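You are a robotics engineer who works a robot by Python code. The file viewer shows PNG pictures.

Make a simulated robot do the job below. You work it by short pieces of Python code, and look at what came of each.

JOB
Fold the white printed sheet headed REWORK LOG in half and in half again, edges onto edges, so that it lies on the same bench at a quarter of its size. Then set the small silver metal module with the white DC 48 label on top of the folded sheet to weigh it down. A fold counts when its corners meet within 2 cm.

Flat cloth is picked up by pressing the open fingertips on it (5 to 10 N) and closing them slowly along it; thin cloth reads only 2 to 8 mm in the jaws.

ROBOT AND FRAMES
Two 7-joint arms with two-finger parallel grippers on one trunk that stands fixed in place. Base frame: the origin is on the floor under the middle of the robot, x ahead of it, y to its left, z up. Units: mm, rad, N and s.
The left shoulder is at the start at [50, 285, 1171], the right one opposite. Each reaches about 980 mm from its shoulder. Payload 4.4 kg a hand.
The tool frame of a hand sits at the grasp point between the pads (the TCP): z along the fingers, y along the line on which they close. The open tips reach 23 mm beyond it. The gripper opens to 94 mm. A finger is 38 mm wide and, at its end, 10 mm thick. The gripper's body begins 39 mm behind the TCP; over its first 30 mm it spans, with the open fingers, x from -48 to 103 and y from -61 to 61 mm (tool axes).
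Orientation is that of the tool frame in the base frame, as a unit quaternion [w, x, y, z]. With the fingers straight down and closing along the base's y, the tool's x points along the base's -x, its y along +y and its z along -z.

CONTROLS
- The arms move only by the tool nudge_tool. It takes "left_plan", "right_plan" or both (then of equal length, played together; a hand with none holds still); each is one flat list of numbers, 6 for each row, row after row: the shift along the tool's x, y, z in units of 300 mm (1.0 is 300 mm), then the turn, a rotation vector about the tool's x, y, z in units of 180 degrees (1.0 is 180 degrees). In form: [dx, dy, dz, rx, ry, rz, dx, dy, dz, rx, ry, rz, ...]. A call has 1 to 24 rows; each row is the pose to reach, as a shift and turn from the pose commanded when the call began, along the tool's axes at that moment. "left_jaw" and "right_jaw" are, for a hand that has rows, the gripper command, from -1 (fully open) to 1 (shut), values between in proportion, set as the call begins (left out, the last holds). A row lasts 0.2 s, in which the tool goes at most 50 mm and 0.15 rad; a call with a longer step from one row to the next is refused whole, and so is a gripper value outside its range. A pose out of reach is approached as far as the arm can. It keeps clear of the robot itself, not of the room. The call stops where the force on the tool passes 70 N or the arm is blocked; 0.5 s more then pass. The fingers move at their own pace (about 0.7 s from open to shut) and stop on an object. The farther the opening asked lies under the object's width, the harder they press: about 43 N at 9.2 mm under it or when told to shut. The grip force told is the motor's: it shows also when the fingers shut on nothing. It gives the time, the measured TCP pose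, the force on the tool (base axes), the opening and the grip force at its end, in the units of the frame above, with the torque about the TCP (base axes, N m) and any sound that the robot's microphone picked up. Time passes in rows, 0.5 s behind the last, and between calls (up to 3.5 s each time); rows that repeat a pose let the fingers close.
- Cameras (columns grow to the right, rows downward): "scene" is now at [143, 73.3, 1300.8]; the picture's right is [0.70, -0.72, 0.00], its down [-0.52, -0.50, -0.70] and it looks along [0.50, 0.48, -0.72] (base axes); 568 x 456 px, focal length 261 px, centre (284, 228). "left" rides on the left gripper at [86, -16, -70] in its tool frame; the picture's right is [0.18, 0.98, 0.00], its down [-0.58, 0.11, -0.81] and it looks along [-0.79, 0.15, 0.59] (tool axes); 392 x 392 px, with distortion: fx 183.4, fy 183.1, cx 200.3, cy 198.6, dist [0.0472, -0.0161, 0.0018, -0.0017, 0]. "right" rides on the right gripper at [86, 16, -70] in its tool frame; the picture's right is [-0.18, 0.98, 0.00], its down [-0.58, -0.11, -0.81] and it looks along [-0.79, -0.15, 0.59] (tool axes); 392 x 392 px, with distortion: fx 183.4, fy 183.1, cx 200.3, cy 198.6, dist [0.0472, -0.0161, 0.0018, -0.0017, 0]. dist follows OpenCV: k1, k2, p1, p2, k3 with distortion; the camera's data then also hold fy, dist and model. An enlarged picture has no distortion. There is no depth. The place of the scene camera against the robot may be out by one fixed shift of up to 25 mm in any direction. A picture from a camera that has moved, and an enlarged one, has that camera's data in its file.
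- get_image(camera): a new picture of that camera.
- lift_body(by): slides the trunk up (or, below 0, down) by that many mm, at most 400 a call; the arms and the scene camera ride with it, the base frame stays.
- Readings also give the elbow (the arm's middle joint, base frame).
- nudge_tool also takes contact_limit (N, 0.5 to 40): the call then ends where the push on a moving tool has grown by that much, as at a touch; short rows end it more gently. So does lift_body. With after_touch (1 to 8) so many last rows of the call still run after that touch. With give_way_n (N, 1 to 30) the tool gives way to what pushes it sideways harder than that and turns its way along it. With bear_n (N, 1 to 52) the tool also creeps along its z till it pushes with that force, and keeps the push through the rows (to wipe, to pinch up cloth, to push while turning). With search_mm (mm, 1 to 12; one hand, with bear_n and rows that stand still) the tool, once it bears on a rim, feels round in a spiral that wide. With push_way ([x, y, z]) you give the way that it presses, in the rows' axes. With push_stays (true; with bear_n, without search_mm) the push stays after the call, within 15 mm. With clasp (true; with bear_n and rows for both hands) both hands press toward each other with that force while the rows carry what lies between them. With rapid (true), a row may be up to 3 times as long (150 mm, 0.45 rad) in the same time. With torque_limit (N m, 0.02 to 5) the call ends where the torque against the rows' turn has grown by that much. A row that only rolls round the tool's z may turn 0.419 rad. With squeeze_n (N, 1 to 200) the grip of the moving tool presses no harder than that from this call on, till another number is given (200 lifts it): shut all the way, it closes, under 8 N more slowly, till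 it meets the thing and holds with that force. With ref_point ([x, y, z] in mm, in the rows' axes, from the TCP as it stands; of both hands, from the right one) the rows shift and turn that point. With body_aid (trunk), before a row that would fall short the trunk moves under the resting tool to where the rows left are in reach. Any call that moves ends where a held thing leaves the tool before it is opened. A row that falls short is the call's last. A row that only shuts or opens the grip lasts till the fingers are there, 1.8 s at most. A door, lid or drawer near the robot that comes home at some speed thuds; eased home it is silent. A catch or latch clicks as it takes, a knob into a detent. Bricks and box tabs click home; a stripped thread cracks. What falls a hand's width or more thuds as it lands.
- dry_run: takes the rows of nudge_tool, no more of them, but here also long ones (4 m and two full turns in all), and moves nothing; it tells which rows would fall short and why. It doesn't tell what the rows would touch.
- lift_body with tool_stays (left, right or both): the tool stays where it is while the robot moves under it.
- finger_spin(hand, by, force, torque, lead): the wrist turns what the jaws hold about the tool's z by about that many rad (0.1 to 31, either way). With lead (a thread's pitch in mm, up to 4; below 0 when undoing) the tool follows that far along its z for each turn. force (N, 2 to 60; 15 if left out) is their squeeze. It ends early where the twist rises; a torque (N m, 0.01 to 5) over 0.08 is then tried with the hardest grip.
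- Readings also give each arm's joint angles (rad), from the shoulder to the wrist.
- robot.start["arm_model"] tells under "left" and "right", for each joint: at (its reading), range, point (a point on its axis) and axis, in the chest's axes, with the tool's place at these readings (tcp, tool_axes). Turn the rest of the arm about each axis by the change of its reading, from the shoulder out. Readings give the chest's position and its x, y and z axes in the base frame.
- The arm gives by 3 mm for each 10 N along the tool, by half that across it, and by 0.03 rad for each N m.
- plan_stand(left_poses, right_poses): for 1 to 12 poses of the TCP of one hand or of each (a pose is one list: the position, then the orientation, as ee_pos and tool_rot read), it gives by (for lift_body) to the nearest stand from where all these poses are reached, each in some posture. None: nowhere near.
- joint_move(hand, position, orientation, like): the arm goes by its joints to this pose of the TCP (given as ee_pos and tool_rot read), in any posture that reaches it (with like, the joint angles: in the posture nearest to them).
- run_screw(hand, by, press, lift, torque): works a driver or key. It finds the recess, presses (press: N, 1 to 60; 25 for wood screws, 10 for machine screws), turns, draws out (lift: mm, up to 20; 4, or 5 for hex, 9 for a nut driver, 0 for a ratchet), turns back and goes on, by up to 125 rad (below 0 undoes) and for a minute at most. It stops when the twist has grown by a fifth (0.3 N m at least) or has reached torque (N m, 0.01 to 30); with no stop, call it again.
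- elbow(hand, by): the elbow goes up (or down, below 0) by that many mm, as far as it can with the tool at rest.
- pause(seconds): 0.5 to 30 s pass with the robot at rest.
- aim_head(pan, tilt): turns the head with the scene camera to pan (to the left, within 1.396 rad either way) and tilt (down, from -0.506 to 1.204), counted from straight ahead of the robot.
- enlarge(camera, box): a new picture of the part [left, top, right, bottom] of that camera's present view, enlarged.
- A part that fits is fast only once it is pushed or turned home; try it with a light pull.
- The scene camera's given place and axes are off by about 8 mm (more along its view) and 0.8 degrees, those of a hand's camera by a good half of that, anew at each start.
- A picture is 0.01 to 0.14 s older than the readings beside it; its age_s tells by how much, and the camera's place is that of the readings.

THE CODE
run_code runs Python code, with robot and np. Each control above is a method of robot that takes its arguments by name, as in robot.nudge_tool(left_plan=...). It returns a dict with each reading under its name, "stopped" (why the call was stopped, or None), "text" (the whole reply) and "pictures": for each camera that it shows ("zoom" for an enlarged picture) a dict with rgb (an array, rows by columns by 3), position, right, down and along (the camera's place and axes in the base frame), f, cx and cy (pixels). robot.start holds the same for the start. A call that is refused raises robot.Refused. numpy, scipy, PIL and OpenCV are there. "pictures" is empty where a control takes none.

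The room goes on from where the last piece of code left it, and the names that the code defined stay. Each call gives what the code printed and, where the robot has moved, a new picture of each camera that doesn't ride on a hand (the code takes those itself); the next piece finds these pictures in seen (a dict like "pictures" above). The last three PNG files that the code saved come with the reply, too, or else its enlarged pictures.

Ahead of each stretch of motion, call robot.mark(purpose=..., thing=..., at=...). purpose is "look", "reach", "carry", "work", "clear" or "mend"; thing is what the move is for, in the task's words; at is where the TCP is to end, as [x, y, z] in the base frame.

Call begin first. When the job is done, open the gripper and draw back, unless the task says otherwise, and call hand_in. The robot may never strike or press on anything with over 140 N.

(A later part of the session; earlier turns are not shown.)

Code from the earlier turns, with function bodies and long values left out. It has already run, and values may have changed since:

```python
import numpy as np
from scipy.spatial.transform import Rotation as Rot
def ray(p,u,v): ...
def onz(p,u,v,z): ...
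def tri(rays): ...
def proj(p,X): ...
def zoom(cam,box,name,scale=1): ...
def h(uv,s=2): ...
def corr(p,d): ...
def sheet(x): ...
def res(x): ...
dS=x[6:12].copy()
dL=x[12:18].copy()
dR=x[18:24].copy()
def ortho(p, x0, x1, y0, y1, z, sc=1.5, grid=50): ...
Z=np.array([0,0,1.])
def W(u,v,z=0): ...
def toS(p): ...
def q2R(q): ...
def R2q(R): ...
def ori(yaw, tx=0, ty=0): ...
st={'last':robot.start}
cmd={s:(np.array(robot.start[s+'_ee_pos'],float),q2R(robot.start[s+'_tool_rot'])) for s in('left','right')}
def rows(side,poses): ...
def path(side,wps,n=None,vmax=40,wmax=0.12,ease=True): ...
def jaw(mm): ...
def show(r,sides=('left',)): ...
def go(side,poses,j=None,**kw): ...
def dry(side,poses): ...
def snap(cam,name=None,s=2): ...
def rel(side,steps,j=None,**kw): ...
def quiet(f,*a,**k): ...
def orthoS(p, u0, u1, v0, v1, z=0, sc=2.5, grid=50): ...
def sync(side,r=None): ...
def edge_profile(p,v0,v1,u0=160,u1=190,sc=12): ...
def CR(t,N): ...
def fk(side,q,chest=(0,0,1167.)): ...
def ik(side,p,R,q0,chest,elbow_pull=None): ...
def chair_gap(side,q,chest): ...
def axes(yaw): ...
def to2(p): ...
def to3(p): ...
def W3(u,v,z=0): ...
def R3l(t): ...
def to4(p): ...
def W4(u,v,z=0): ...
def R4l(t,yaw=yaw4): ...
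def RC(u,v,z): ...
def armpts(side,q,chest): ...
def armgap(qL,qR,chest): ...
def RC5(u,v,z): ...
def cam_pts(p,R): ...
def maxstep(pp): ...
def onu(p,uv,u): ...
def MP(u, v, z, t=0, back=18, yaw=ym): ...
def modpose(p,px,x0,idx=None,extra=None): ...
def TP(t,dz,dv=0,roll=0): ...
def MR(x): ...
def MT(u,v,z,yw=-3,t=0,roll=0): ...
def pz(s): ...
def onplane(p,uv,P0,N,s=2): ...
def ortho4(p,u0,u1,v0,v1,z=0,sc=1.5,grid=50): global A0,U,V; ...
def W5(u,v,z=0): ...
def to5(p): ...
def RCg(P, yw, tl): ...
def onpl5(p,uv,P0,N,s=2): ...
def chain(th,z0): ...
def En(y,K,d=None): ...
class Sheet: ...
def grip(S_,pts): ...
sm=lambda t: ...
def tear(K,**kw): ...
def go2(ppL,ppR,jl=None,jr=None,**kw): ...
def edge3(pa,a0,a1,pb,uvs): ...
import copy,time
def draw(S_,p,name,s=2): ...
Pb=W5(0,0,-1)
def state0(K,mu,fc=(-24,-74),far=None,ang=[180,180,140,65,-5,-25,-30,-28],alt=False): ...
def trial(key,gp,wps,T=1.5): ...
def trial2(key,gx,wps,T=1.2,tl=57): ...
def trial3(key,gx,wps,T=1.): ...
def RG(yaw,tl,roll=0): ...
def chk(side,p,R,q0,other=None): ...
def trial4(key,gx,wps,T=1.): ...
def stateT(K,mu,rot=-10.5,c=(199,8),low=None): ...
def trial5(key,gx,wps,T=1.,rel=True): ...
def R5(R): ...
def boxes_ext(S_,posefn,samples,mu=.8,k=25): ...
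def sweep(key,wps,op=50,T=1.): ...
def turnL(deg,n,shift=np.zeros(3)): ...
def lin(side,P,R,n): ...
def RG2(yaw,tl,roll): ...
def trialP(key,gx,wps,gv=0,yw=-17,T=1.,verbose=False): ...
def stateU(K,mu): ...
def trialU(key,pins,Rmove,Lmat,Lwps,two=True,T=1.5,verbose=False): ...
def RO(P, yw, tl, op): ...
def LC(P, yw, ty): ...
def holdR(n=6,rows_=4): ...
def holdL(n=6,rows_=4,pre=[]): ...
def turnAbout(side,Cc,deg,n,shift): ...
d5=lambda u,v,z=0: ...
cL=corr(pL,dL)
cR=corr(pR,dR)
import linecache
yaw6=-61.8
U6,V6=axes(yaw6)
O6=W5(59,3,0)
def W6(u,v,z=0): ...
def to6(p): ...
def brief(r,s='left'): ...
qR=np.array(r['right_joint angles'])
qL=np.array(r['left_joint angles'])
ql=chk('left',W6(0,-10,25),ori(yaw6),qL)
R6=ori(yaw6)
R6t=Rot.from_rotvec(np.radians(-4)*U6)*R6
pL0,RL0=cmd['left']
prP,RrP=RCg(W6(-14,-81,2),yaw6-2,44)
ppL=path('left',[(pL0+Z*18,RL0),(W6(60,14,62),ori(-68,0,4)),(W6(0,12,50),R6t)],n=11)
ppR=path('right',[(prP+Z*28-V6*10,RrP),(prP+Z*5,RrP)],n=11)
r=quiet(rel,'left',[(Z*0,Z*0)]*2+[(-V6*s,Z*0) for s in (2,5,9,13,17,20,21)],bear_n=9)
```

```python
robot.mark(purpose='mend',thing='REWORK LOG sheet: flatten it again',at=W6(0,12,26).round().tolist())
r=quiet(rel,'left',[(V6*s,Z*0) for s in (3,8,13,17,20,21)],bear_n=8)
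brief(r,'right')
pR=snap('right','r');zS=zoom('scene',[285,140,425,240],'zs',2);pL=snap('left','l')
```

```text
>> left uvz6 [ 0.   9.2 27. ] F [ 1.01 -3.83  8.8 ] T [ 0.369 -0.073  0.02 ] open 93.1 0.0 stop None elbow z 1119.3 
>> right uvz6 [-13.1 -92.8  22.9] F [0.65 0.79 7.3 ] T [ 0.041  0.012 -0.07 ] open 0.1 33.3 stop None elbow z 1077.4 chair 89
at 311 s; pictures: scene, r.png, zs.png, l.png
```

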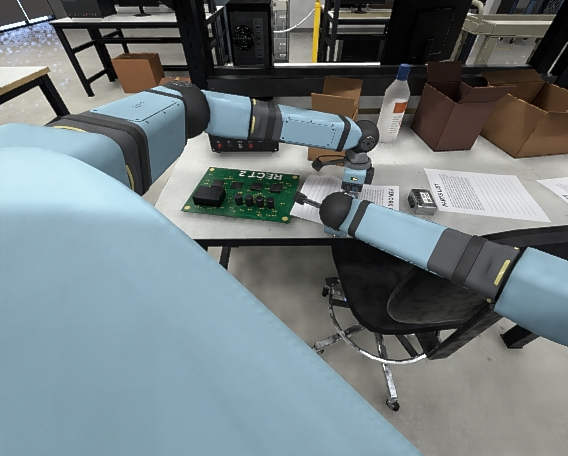

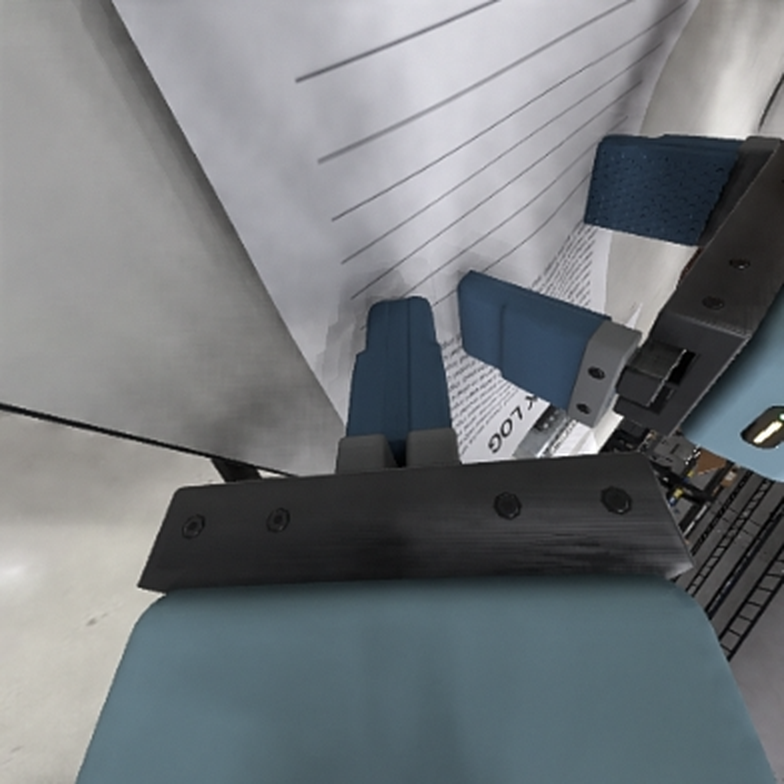

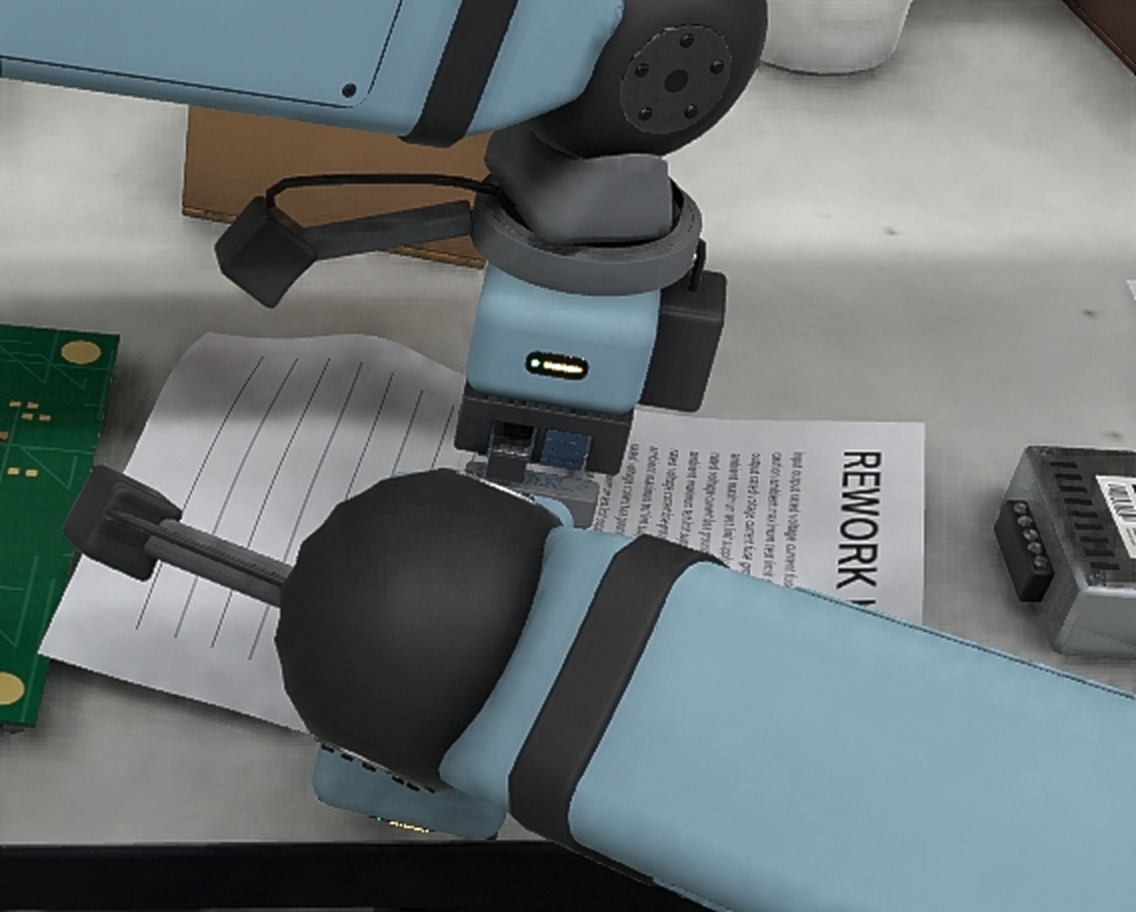

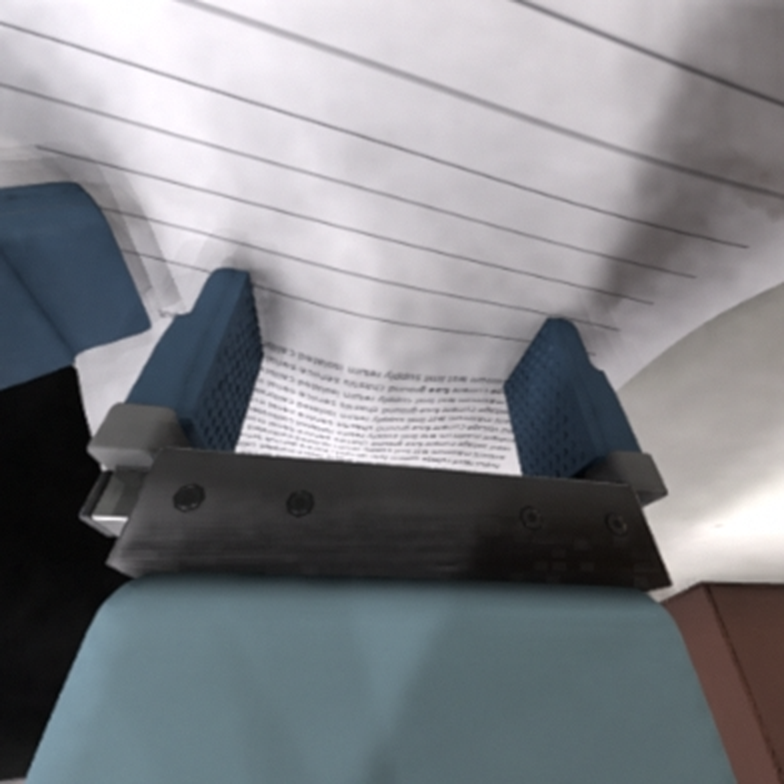

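```python
def hinges(S_,edges):
    H=[]
    for a,b in edges:
        o=[]
        for t in S_.T:
            t=list(t)
            if a in t and b in t:
                c=[k for k in t if k not in(a,b)][0];o.append((c,t[(t.index(a)+1)%3]==b))
        o.sort(key=lambda e:not e[1]);H.append([a,b,o[0][0],o[1][0]])
    return np.array(H)
def set_ext(S_,K,tM,lR,lT):
    ny=5;et=[(4*ny+j,4*ny+j+1) for j in range(4)];el=[(i*ny+2,(i+1)*ny+2) for i in range(8)]
    H=hinges(S_,et+el);kt=K*1e-3*.005*9.81/4;kl=kt*(34.6/52.75)**2
    M=np.r_[[kt*tM]*4,[kl*lR]*4,[kl*lT]*4]   # moment that makes a mountain
    def ext(s,t):
        x0,x1,x2,x3=[s.x[H[:,k]] for k in range(4)];e=x1-x0;L=np.linalg.norm(e,axis=1)[:,None]
        n1=np.cross(e,x2-x0);n2=np.cross(x3-x0,e);c=(n1*n2).sum(1)/np.linalg.norm(n1,axis=1)/np.linalg.norm(n2,axis=1)
        g2=-n1*L/(n1*n1).sum(1)[:,None];g3=-n2*L/(n2*n2).sum(1)[:,None]
        a2=((x2-x0)*e).sum(1)[:,None]/L**2;a3=((x3-x0)*e).sum(1)[:,None]/L**2
        F=np.zeros_like(s.x);m=(M*c)[:,None]
        for k,g in((2,g2),(3,g3),(0,-(1-a2)*g2-(1-a3)*g3),(1,-a2*g2-a3*g3)): np.add.at(F,H[:,k],m*g)
        return F
    return ext
for tM in(.3,.6,1.):
    S_=Sheet(48,mu=.25);ex=set_ext(S_,48,tM,0,0);S_.run(1.5,ext=ex);print(tM,S_.prof(2))
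def showz(S_): print((S_.x[:,2].reshape(9,5).T[::-1]*1e3).round().astype(int))
def push(sets,pr_,pl_,d,flipx=False,ks=600,T=1.2,alt=False):
    S_=Sheet(48,mu=.25,ks=ks,alt=alt);ex=set_ext(S_,48,*sets);dt=2e-4;S_.run(.6,ext=ex,dt=dt)
    pts=pr_+pl_;Wp,g=grip(S_,pts);g0=np.c_[np.array(pts,float),np.zeros(len(pts))];Wp=Wp*3;g=g*3;g0=g0*3
    S_.run(.4,Wp,lambda t:g+(g0-g)*sm(t),ext=ex,dt=dt);dv=np.zeros_like(g0);dv[len(pr_):,1]=-d*3
    S_.run(T,Wp,lambda t:g0+dv*t,ext=ex,dt=dt);S_.run(.3,Wp,lambda t:g0+dv,ext=ex,dt=dt);return S_
t0=time.time()
for sets in((0,0,0),(.6,0,0),(.6,.3,-.3)):
    print(sets);showz(push(sets,[(-33,-88),(5,-88)],[(-19,67),(19,67)],21))
print(time.time()-t0)
```

```text
0.3 [(-138, 0), (-104, 0), (-69, 0), (-34, 0), (0, 3), (34, 0), (69, 0), (104, 0), (138, 0)]
0.6 [(-138, 0), (-103, 0), (-69, 0), (-34, 1), (0, 8), (34, 1), (69, 0), (103, 0), (138, 0)]
1.0 [(-137, 0), (-102, 0), (-67, 0), (-33, 3), (0, 14), (33, 3), (67, 0), (102, 0), (137, 0)]
(0, 0, 0)
[[0 0 0 0 0 0 0 0 0]
 [0 0 0 0 0 0 0 0 0]
 [0 0 0 0 0 0 0 0 0]
 [0 0 0 0 0 0 0 0 0]
 [0 0 0 0 0 0 0 0 0]]
(0.6, 0, 0)
[[ 0  0  0  0  0  0  0  0  0]
 [ 1  1  0  0  0  0  0  1  1]
 [32 32 32 32 31 31 31 31 31]
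 [ 2  1  1  0  0  0  0  1  1]
 [ 0  0  0  0  0  0  0  0  0]]
(0.6, 0.3, -0.3)
[[ 0  0  0  0  0  0  0  0  0]
 [ 1  1  0  0  0  0  1  1  2]
 [32 32 32 32 31 31 31 31 31]
 [ 1  1  0  0  0  0  1  1  1]
 [ 0  0  0  0  0  0  0  0  0]]
20.742228031158447
at 311 s; pictures: none, as the robot has not moved
```

```python
sync('left');sync('right')
def LF(x,yc,t,zc=0,yw=None):
    # open left jaws tilted by t, far fingertip's outer edge at (x,yc,zc)
    R=Rot.from_rotvec(np.radians(-t)*U6)*R6;return W6(x,yc,zc)-R.apply([0,56,23]),R
prP,RrP=RCg(W6(-35,-82,1),yaw6,46);p0,R0r=cmd['right']
ppR=path('right',[(p0+Z*8-U6*3,R0r),(prP+Z*8+U6*3,RrP),(prP+Z*3,RrP)],n=6)
print(robot.dry_run(right_plan=rows('right',ppR+[(prP-Z*3,RrP)]))['text'])
qR=np.array(st['last']['right_joint angles']);qL=np.array(st['last']['left_joint angles']);ch=np.array(st['last']['chest position'])
chk('right',prP,RrP,qR);q=chk('left',*LF(8,69,17),qL)
flap=W4(95,147,225);print('flap gap',np.linalg.norm(armpts('left',q,ch)-flap,axis=1).min().round())
```

```text
every row is in reach
[  7. -82.  23.] err 0.0 chair 99.0 arms 186.0 q [ 1.28 -0.39 -1.82  1.07 -2.56  1.01 -0.21] wrist [ -15. -196.  135.]
[71. 23. 38.] err 0.0 chair 298.0 arms 217.0 q [ 1.34  0.72 -1.56  1.23  1.7  -1.54 -0.59] wrist [ 80.  70. 193.]
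flap gap 105.0
at 311 s; pictures: scene
```

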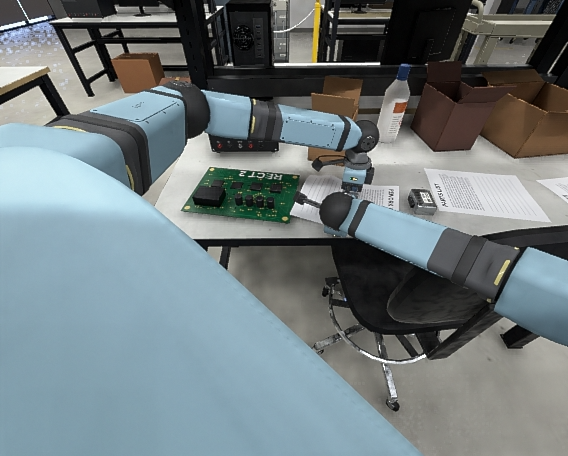

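```python
pL0,RL0=cmd['left']
ppL=path('left',[(pL0+Z*8,RL0),LF(8,69,17,14)],n=6)
robot.mark(purpose='mend',thing='REWORK LOG sheet: hold its front edge further left',at=prP.round().tolist())
r=go2(ppL,ppR)
r=quiet(go,'right',[(prP,RrP)]*3,bear_n=7,push_way=RrP.inv().apply([0,0,-1]).tolist(),push_stays=True)
pR=snap('right','r');zS=zoom('scene',[285,140,425,240],'zs',2);pL=snap('left','l')
```

```text
>> left uvz6 [ 8.1 25.3 45.5] F [ 0.16 -0.54  1.1 ] T [-0.022  0.001  0.   ] open 93.9 0.0 stop None elbow z 1119.9 
>> right uvz6 [-36.2 -91.   23.7] F [ 0.31 -0.05  0.6 ] T [-0.004  0.014  0.01 ] open 0.1 33.1 stop None elbow z 1073.5 chair 99
>> right uvz6 [-36.4 -91.1  23.2] F [ 0.63  0.79 10.86] T [ 0.046  0.043 -0.03 ] open 0.1 33.5 stop None elbow z 1077.1 chair 98
at 314 s; pictures: scene, r.png, zs.png, l.png
```

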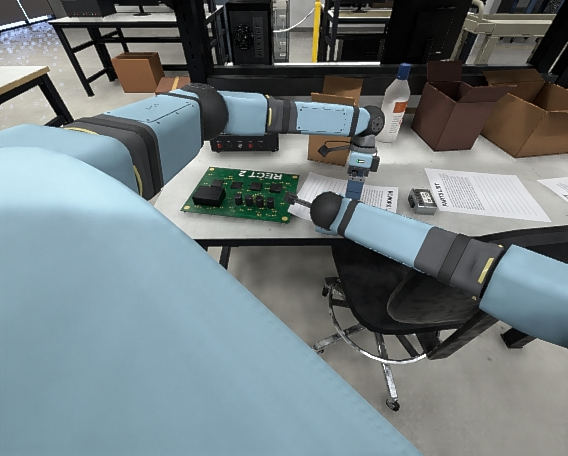

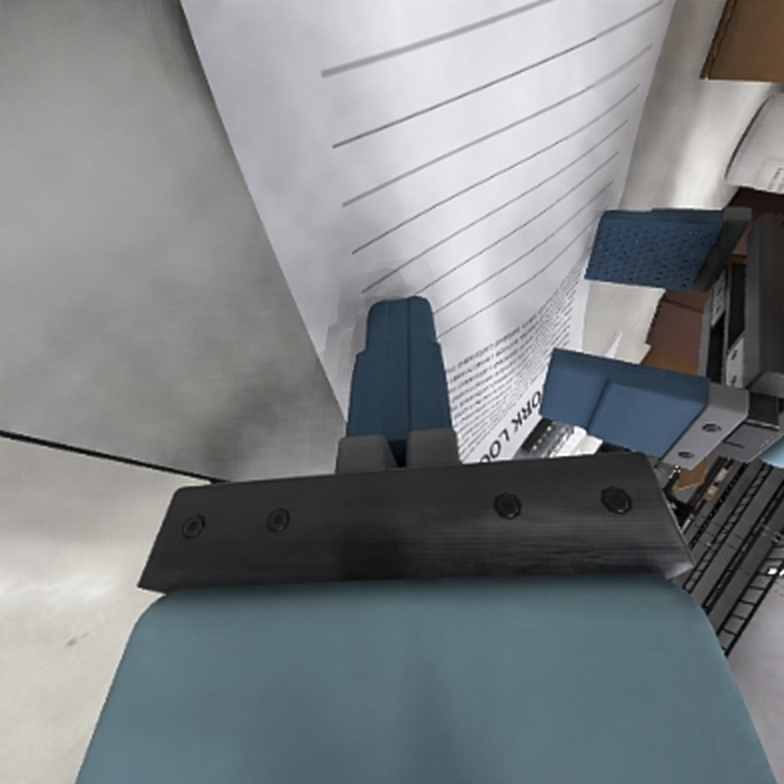

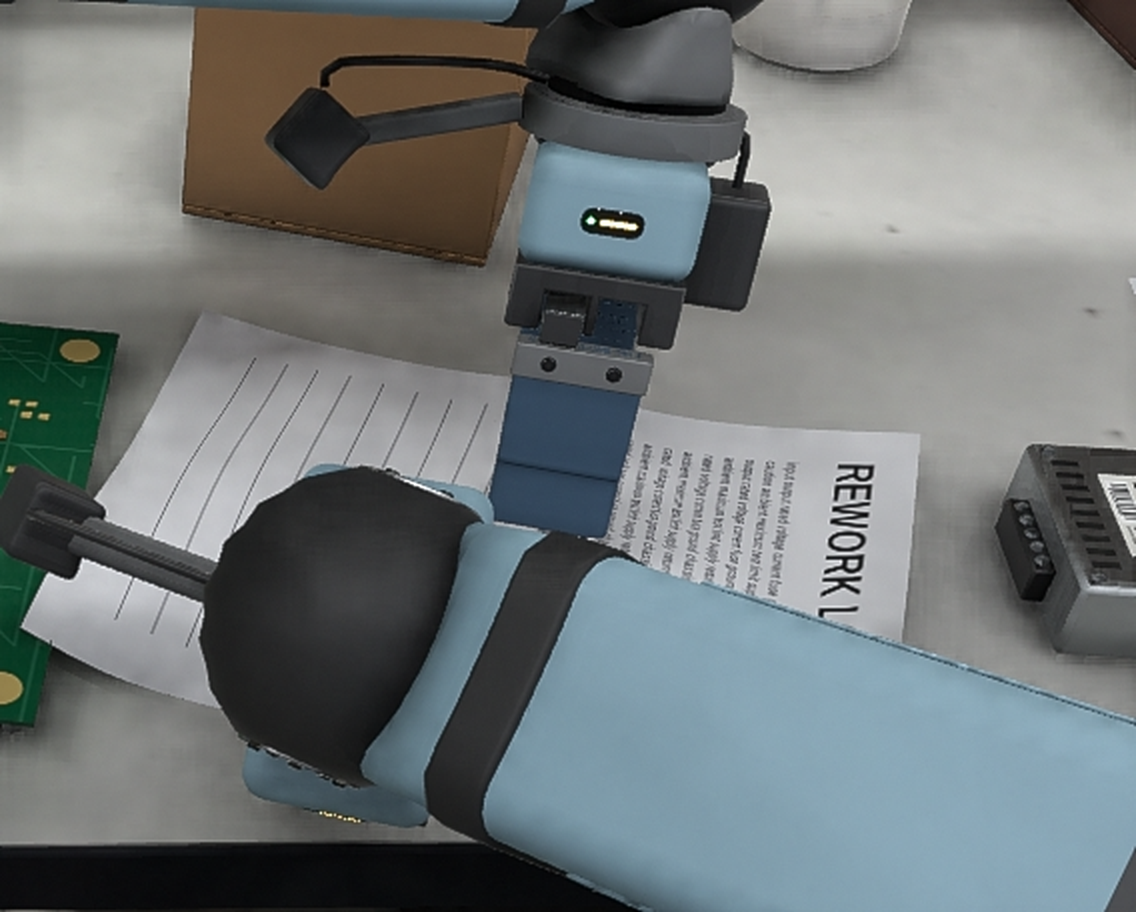

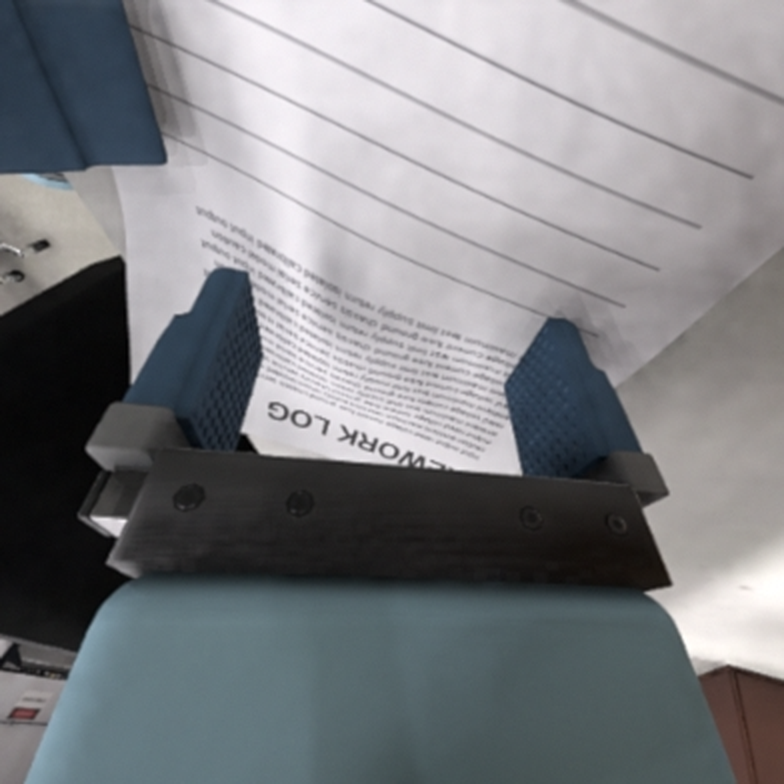

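```python
cL=corr(pL,dL);cR=corr(pR,dR);cS=corr(zS,dS)
o6=lambda c,p,z=0:to6(W5(*onpl5(c,p,W5(0,0,z),Z))).round().tolist()
print('front R',[o6(cR,p) for p in[(181,2),(222,110),(262,215),(305,320),(345,422)]])
print('front L',[o6(cL,p) for p in[(112,168),(124,230),(131,330),(132,385)]])
print('far L',[o6(cL,p) for p in[(782,249),(700,318),(620,385)]])
print('far R',[o6(cR,p) for p in[(672,2),(645,110),(622,205),(588,285),(583,348)]])
print('scene',[o6(cS,p) for p in[(203,312),(920,433),(903,640),(20,628),(210,706)]])
# far ends of the ruled lines
for a,b in zip([(753,178),(701,228),(660,269),(625,306),(598,336)],[(651,46),(638,86),(627,121),(617,152),(611,181)]):
    X,e=tri([ray(cL,*h(a)),ray(cR,*h(b))]);print(to6(X).round(1),e)
def curve3(cA,A,cB,B,sA=2,sB=2):
    B=np.array(B,float);n=len(B);Bp=np.array([np.interp(np.linspace(0,n-1,200),np.arange(n),B[:,k]) for k in(0,1)]).T;rb=[ray(cB,*h(p,sB)) for p in Bp];out=[]
    for a in A:
        o,d=ray(cA,*h(a,sA));best=None
        for o2,d2 in rb:
            nn=np.cross(d,d2);dist=abs((o2-o)@nn)/np.linalg.norm(nn)
            if best is None or dist<best[0]: best=(dist,o2,d2)
        t=np.linalg.lstsq(np.c_[d,-best[2]],best[1]-o,rcond=None)[0];out.append(to6(o+t[0]*d).round().tolist()+[round(best[0],1)])
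    return out
zl=zoom('left',[60,40,320,300],'zl',2);zr=zoom('right',[170,60,330,240],'zr',2)
```

```text
front R [[-119.0, -97.0, 0.0], [-106.0, -98.0, 0.0], [-89.0, -100.0, 0.0], [-60.0, -103.0, 0.0], [-13.0, -107.0, 0.0]]
front L [[5.0, -102.0, 0.0], [32.0, -109.0, 0.0], [104.0, -137.0, 0.0], [173.0, -166.0, 0.0]]
far L [[-40.0, 108.0, 0.0], [-16.0, 107.0, 0.0], [19.0, 106.0, 0.0]]
far R [[-76.0, 103.0, 0.0], [-37.0, 107.0, 0.0], [13.0, 114.0, 0.0], [59.0, 94.0, 0.0], [148.0, 123.0, 0.0]]
scene [[-131.0, 126.0, 0.0], [143.0, 122.0, 0.0], [135.0, 1.0, 0.0], [-150.0, -76.0, 0.0], [-80.0, -95.0, 0.0]]
[-58.6  90.2   1. ] [6.7, 6.7]
[-45.8  88.5   1.1] [6.4, 6.4]
[-33.2  87.2   1.2] [6.2, 6.2]
[-20.   86.3   1.3] [6.6, 6.6]
[-7.4 85.2  2.8] [6.1, 6.1]
at 314 s; pictures: zl.png, zr.png
```

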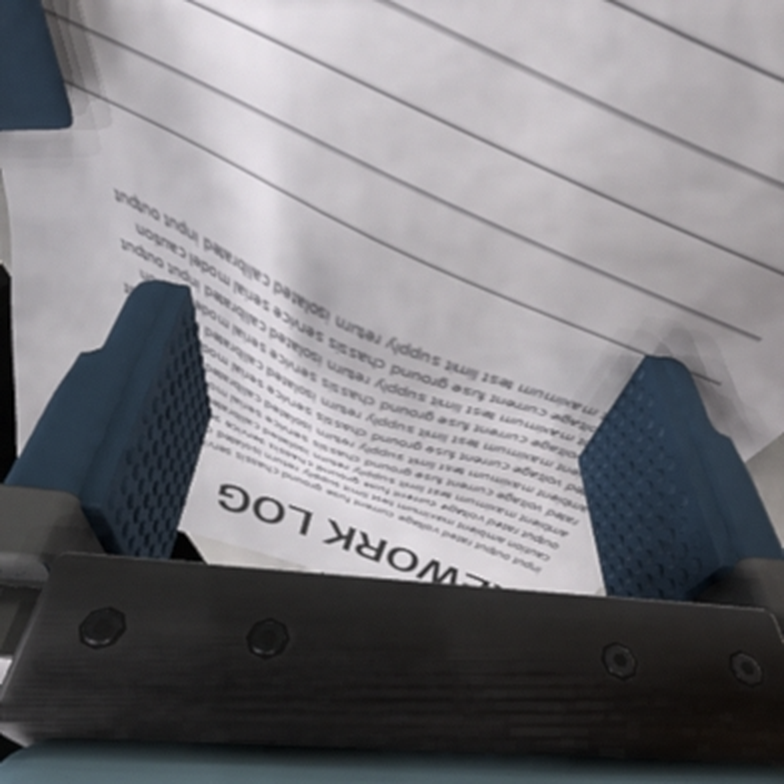

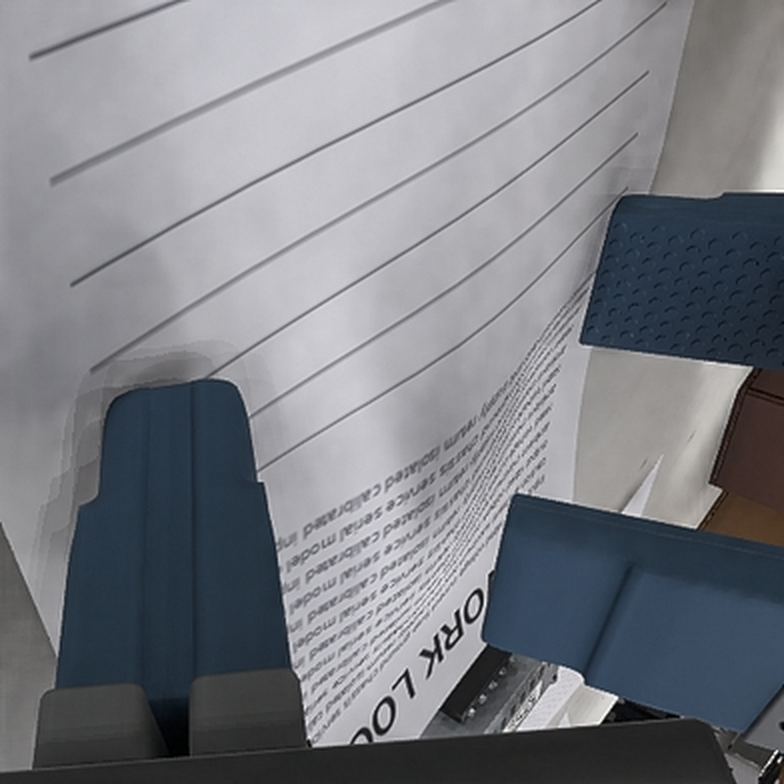

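```python
def relax(sets,pr_):
    S_=Sheet(48,mu=.25);ex=set_ext(S_,48,*sets);S_.run(.6,ext=ex);Wp,g=grip(S_,pr_);g0=np.c_[np.array(pr_,float),np.zeros(len(pr_))]
    S_.run(1.,Wp,lambda t:g0,ext=ex);return S_
for sets in((.6,.3,-.6),(.6,.3,-1.2),(.3,0,-1.2)):
    print(sets);showz(relax(sets,[(-54,-87),(-16,-87)]))
for xl in(8,-35,-60):
    print('push at',xl);showz(push((.5,.3,-1.2),[(-54,-87),(-16,-87)],[(xl-19,68),(xl+19,68)],21))
```

```text
(0.6, 0.3, -0.6)
[[0 0 0 1 7 0 0 0 0]
 [0 0 0 1 7 1 1 2 3]
 [1 1 1 1 6 0 0 0 0]
 [0 0 0 0 4 0 1 1 0]
 [0 0 0 0 0 0 0 0 0]]
(0.6, 0.3, -1.2)
[[0 0 0 1 6 0 0 2 3]
 [0 0 0 1 7 4 5 7 8]
 [1 1 0 1 5 0 0 0 0]
 [0 0 0 0 4 1 3 3 2]
 [0 0 0 0 0 0 0 0 0]]
(0.3, 0, -1.2)
[[ 0  0  0  0  2  0  2  3  5]
 [ 0  0  0  1  5  5  7  9 10]
 [ 0  0  0  0  2  0  0  0  0]
 [ 0  0  0  0  3  2  3  3  3]
 [ 0  0  0  0  0  0  0  0  0]]
push at 8
[[ 0  0  0  0  0  0  0  0  0]
 [ 1  1  1  0  0  0  1  1  2]
 [33 32 32 32 31 31 31 31 31]
 [ 0  0  0  0  0  1  2  3  4]
 [ 0  0  0  0  0  0  0  0  0]]
push at -35
[[ 0  0  0  0  0  0  0  0  0]
 [ 0  0  0  0  0  1  3  4  6]
 [34 33 32 31 31 30 29 28 27]
 [ 1  1  0  0  0  0  1  2  2]
 [ 0  0  0  0  0  0  0  0  0]]
push at -60
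[[ 0  0  0  0  0  0  0  2  4]
 [ 0  0  0  0  3  6 10 15 16]
 [34 33 32 31 30 29 28 26 23]
 [ 2  1  1  0  0  0  0  1  1]
 [ 0  0  0  0  0  0  0  0  0]]
at 314 s; pictures: none, as the robot has not moved
```

```python
robot.mark(purpose='work',thing='REWORK LOG sheet: push up the first fold',at=LF(-8,62,17)[0].round().tolist())
r=quiet(go,'left',[LF(0,70,17,13),LF(-7,71,17,9),LF(-8,71,17,5.5)])
Rl=cmd['left'][1];dn=Rl.inv().apply([0,0,-1]).tolist()
r=quiet(rel,'left',[(Z*0,Z*0)]*3+[(-V6*s,Z*0) for s in (1.5,4,6.5,8)],bear_n=7,push_way=dn,push_stays=True)
brief(r,'right')
pR=snap('right','r');zS=zoom('scene',[285,140,425,240],'zs',2);pL=snap('left','l')
```

```text
>> left uvz6 [-8.3 25.  38.7] F [0.43 1.02 1.7 ] T [ 0.146 -0.044 -0.01 ] open 93.9 0.1 stop None elbow z 1118.1 
>> left uvz6 [-9.  21.  39.4] F [0.8  2.97 6.  ] T [ 0.412  0.006 -0.08 ] open 94.0 0.6 stop None elbow z 1119.1 
>> right uvz6 [-36.5 -91.3  23.3] F [ 0.24 -1.04  7.3 ] T [0.051 0.075 0.06 ] open 0.1 33.0 stop None elbow z 1081.1 chair 99
at 317 s; pictures: scene, r.png, zs.png, l.png
```

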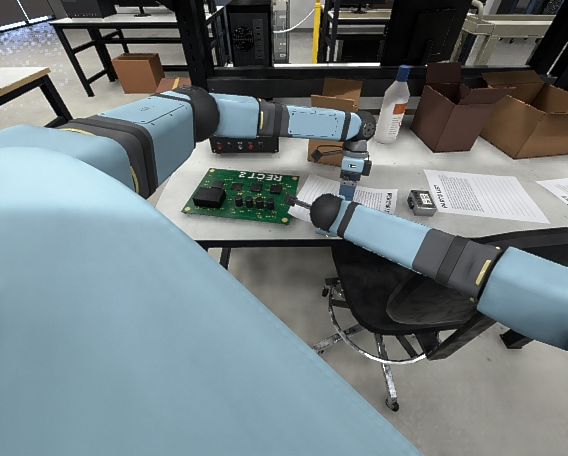

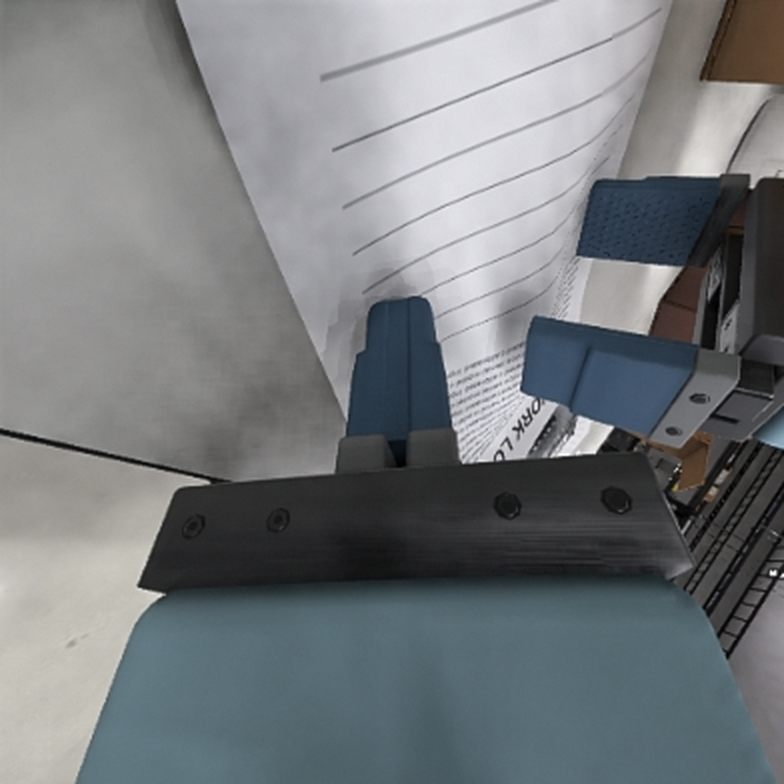

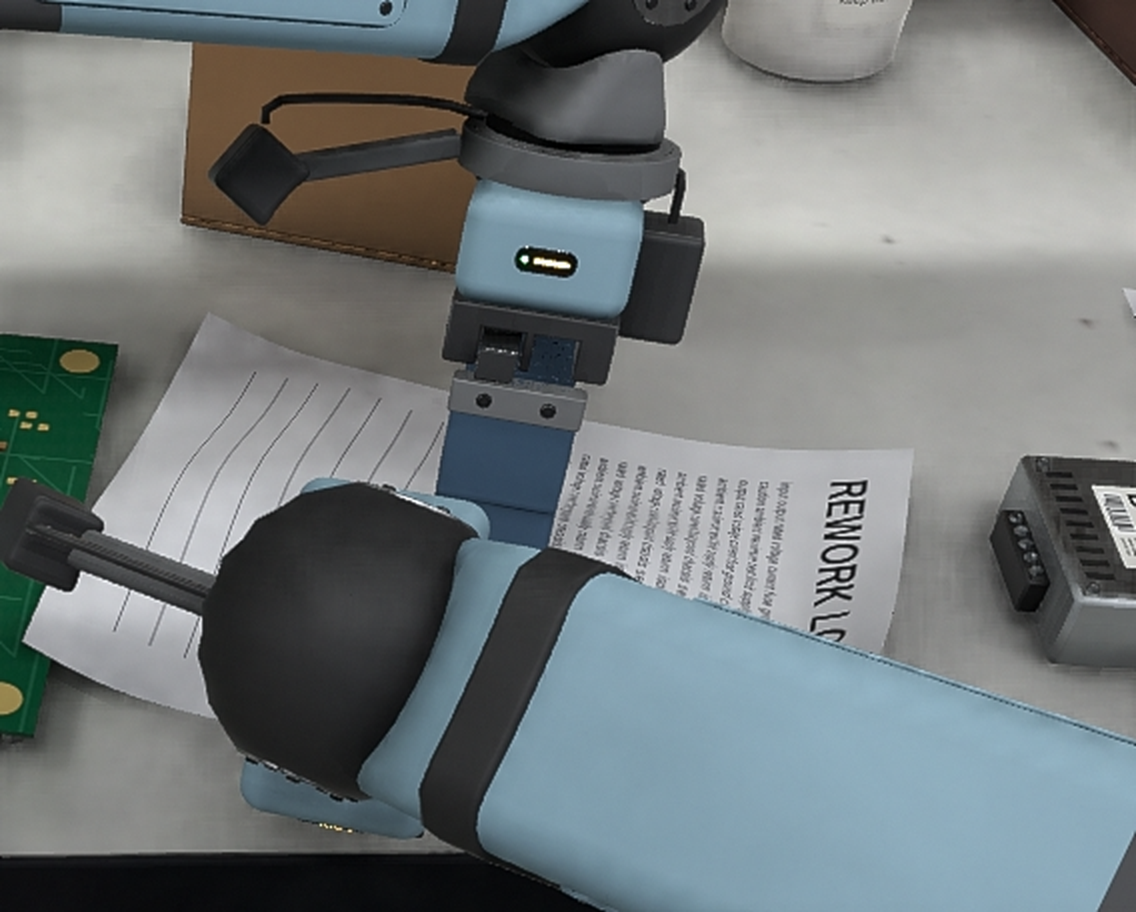

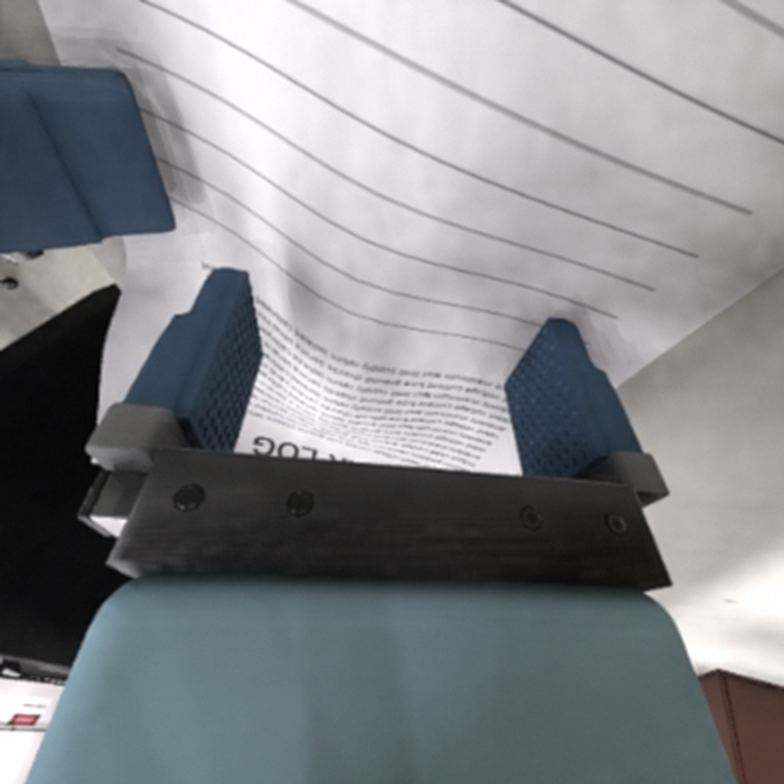

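```python
r=quiet(rel,'left',[(-V6*s,Z*0) for s in (2,5,8,10)],bear_n=7,push_way=dn,push_stays=True)
brief(r,'right')
pR=snap('right','r');zS=zoom('scene',[285,140,425,240],'zs',2);pL=snap('left','l')
```

```text
>> left uvz6 [-8.   9.8 37.8] F [-0.67  3.2   6.2 ] T [ 0.423  0.091 -0.06 ] open 93.9 0.6 stop None elbow z 1123.0 
>> right uvz6 [-37.3 -91.9  21.7] F [ 0.03 -0.36  8.3 ] T [0.089 0.145 0.   ] open 0.1 32.9 stop None elbow z 1081.1 chair 100
at 319 s; pictures: scene, r.png, zs.png, l.png
```

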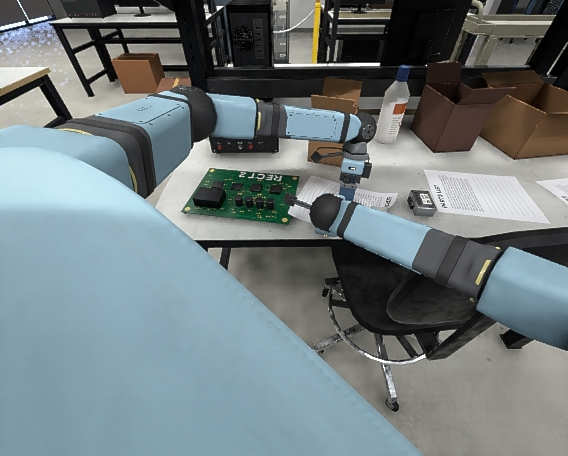

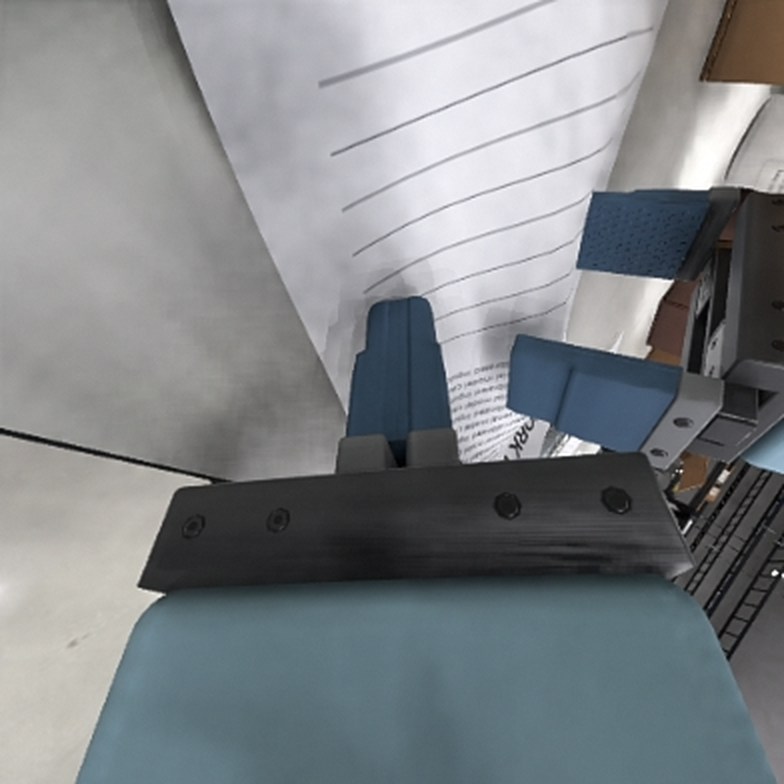

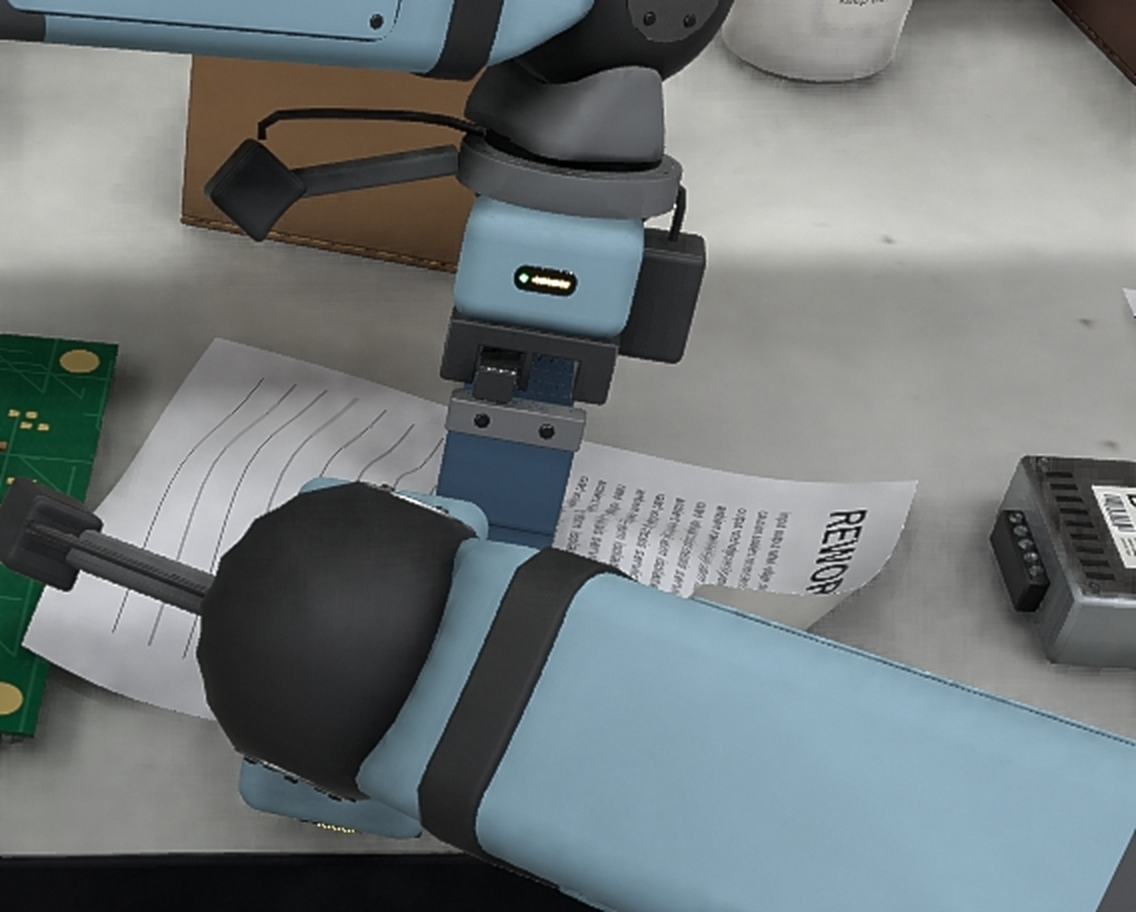

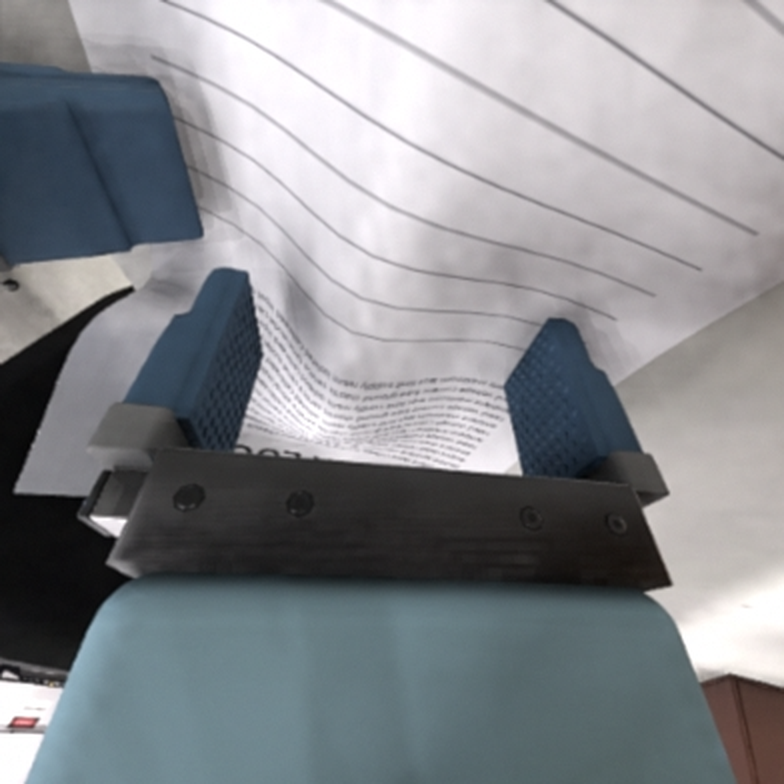

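```python
cL=corr(pL,dL);cR=corr(pR,dR);cS=corr(zS,dS)
o,d=ray(cL,*h((15,492)));
for t in(170,190,210,230): X=to6(o+t*d/np.linalg.norm(d));print(t,X.round(),np.linalg.norm(X-[-35,-105,0]).round(),proj(cS,o+t*d/np.linalg.norm(d)).round()*2)
def mk(K,mu,ks,diag):
    S_=Sheet(K,mu=mu,ks=ks,alt=(diag==2));return S_
def push2(sets,pr_,pl_,d,diag=0,ks=600,T=1.2,K=48):
    # diag 1: mirror in y so that the mesh diagonals run the other way
    sg=-1 if diag==1 else 1
    S_=mk(K,.25,ks,diag);ex=set_ext(S_,K,*sets);dt=2e-4;S_.run(.5,ext=ex,dt=dt)
    pts=[(a,sg*b) for a,b in pr_+pl_];Wp,g=grip(S_,pts);g0=np.c_[np.array(pts,float),np.zeros(len(pts))];Wp=Wp*3;g=g*3;g0=g0*3
    S_.run(.3,Wp,lambda t:g+(g0-g)*sm(t),ext=ex,dt=dt);dv=np.zeros_like(g0);dv[len(pr_):,1]=-d*3*sg
    S_.run(T,Wp,lambda t:g0+dv*t,ext=ex,dt=dt);S_.run(.3,Wp,lambda t:g0+dv,ext=ex,dt=dt)
    Zs=(S_.x[:,2].reshape(9,5).T[::-sg]*1e3).round().astype(int);return S_,Zs
for diag in(0,1):
    for lT in(-1.5,-3):
        print(diag,lT);print(push2((.5,.5,lT),[(-54,-87),(-16,-87)],[(-27,70),(11,70)],15,diag,T=.8)[1])
```

```text
170 [ 39. -89.  94.] 121.0 [648. 546.]
190 [  54. -101.   92.] 128.0 [700. 588.]
210 [  70. -114.   90.] 139.0 [752. 632.]
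230 [  85. -126.   88.] 151.0 [808. 678.]
0 -1.5
[[ 0  0  0  0  0  0  0  0  0]
 [ 2  1  1  0  0  0  2  3  5]
 [31 30 28 27 26 25 24 22 21]
 [ 1  1  0  0  0  0  1  2  3]
 [ 0  0  0  0  0  0  0  0  0]]
0 -3
[[ 0  0  0  0  0  0  0  0  0]
 [ 1  1  0  0  0  1  5 11  9]
 [32 30 29 27 26 25 23 17  7]
 [ 0  0  0  0  1  5 13 11  5]
 [ 0  0  0  0  0  0  4  3  0]]
1 -1.5
[[ 0  0  0  0  0  0  0  0  0]
 [ 3  2  1  0  0  0  0  1  1]
 [30 29 28 27 27 26 25 23 20]
 [ 0  0  0  0  1  5 10 17 19]
 [ 0  0  0  0  0  0  0  4  8]]
1 -3
[[ 2  0  0  0  0  1  7  9  9]
 [ 9  6  3  0  0  0  9 14 15]
 [30 29 28 27 26 10 11 14 17]
 [ 0  0  0  0  5 27 34 40 45]
 [ 0  0  0  0  0  0 17 25 33]]
at 319 s; pictures: none, as the robot has not moved
```

```python
def push3(sets,pr_,pl_,d,sx=0,rot=0,diag=0,ks=1500,T=.6,K=48):
    sg=-1 if diag==1 else 1
    S_=mk(K,.25,ks,diag);ex=set_ext(S_,K,*sets);dt=1.2e-4;S_.x[2::5,2]=.002
    P=np.c_[np.array(pr_+pl_,float),np.zeros(len(pr_+pl_))];G=P.copy();n=len(pr_);c=P[n:].mean(0)
    G[n:]=c+Rot.from_euler('z',rot,degrees=True).apply(P[n:]-c)+[sx,-d,0];P[:,1]*=sg;G[:,1]*=sg
    Wp,g=grip(S_,[tuple(p[:2]) for p in P]);Wp=Wp*6
    S_.run(T,Wp,lambda t:6*(P+(G-P)*t),dt=dt);S_.run(.4,Wp,lambda t:6*G,dt=dt)
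    return S_,(S_.x[:,2].reshape(9,5).T[::-sg]*1e3).round().astype(int)
t0=time.time()
for diag in(0,1):
    for sx,rot in((4,0),(-4,0),(0,5),(0,-5)):
        print('diag',diag,'shear',sx,'rot',rot);print(push3((0,0,0),[(-54,-87),(-16,-87)],[(-27,70),(11,70)],15,sx,rot,diag)[1])
print(time.time()-t0)
```

```text
diag 0 shear 4 rot 0
[[ 0  0  0  0  0  0  0  0  0]
 [ 0  0  0  0  0  1  2  3  3]
 [28 27 27 26 26 26 26 26 26]
 [ 3  2  1  0  0  0  0  0  0]
 [ 0  0  0  0  0  0  0  0  0]]
diag 0 shear -4 rot 0
[[ 0  0  0  0  0  0  0  0  0]
 [ 3  2  1  0  0  0  0  0  0]
 [28 28 28 28 28 28 28 29 29]
 [ 0  0  0  0  1  2  4  5  6]
 [ 0  0  0  0  0  0  0  0  0]]
diag 0 shear 0 rot 5
[[ 0  0  0  0  0  0  0  0  1]
 [ 0  0  0  0  0  1  1  3  4]
 [36 33 31 28 25 23 20 16 12]
 [ 4  2  1  0  0  0  0  0  1]
 [ 0  0  0  0  0  0  0  0  0]]
diag 0 shear 0 rot -5
[[ 1  0  0  0  0  0  0  0  0]
 [ 5  3  2  0  0  0  0  0  1]
 [17 21 24 26 29 31 34 36 39]
 [ 0  0  0  0  1  3  5  7  9]
 [ 0  0  0  0  0  0  0  0  1]]
diag 1 shear 4 rot 0
[[0 0 0 0 0 0 0 0 0]
 [0 0 0 0 0 0 0 0 0]
 [0 0 0 0 0 0 0 0 0]
 [0 0 0 0 0 0 0 0 0]
 [0 0 0 0 0 0 0 0 0]]
diag 1 shear -4 rot 0
[[0 0 0 0 0 0 0 0 0]
 [0 0 0 0 0 0 0 0 0]
 [0 0 0 0 0 0 0 0 0]
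 [0 0 0 0 0 0 0 0 0]
 [0 0 0 0 0 0 0 0 0]]
diag 1 shear 0 rot 5
[[ 0  0  0  0  0  0  0  0  1]
 [ 0  0  0  0  0  1  1  2  4]
 [35 33 31 29 26 23 20 16 12]
 [ 4  3  1  0  0  0  0  0  0]
 [ 0  0  0  0  0  0  0  0  0]]
diag 1 shear 0 rot -5
[[0 0 0 0 0 0 0 0 0]
 [0 0 0 0 0 0 0 0 0]
 [0 0 0 0 0 0 0 0 0]
 [0 0 0 0 0 0 0 0 0]
 [0 0 0 0 0 0 0 0 0]]
9.296372890472412
at 319 s; pictures: none, as the robot has not moved
```

```python
zl=zoom('left',[0,120,150,270],'zl',2);zl2=zoom('left',[110,130,270,250],'zl2',2);zs3=zoom('scene',[350,180,410,228],'zs3',2)
```

```text
at 319 s; pictures: zl.png, zl2.png, zs3.png
```

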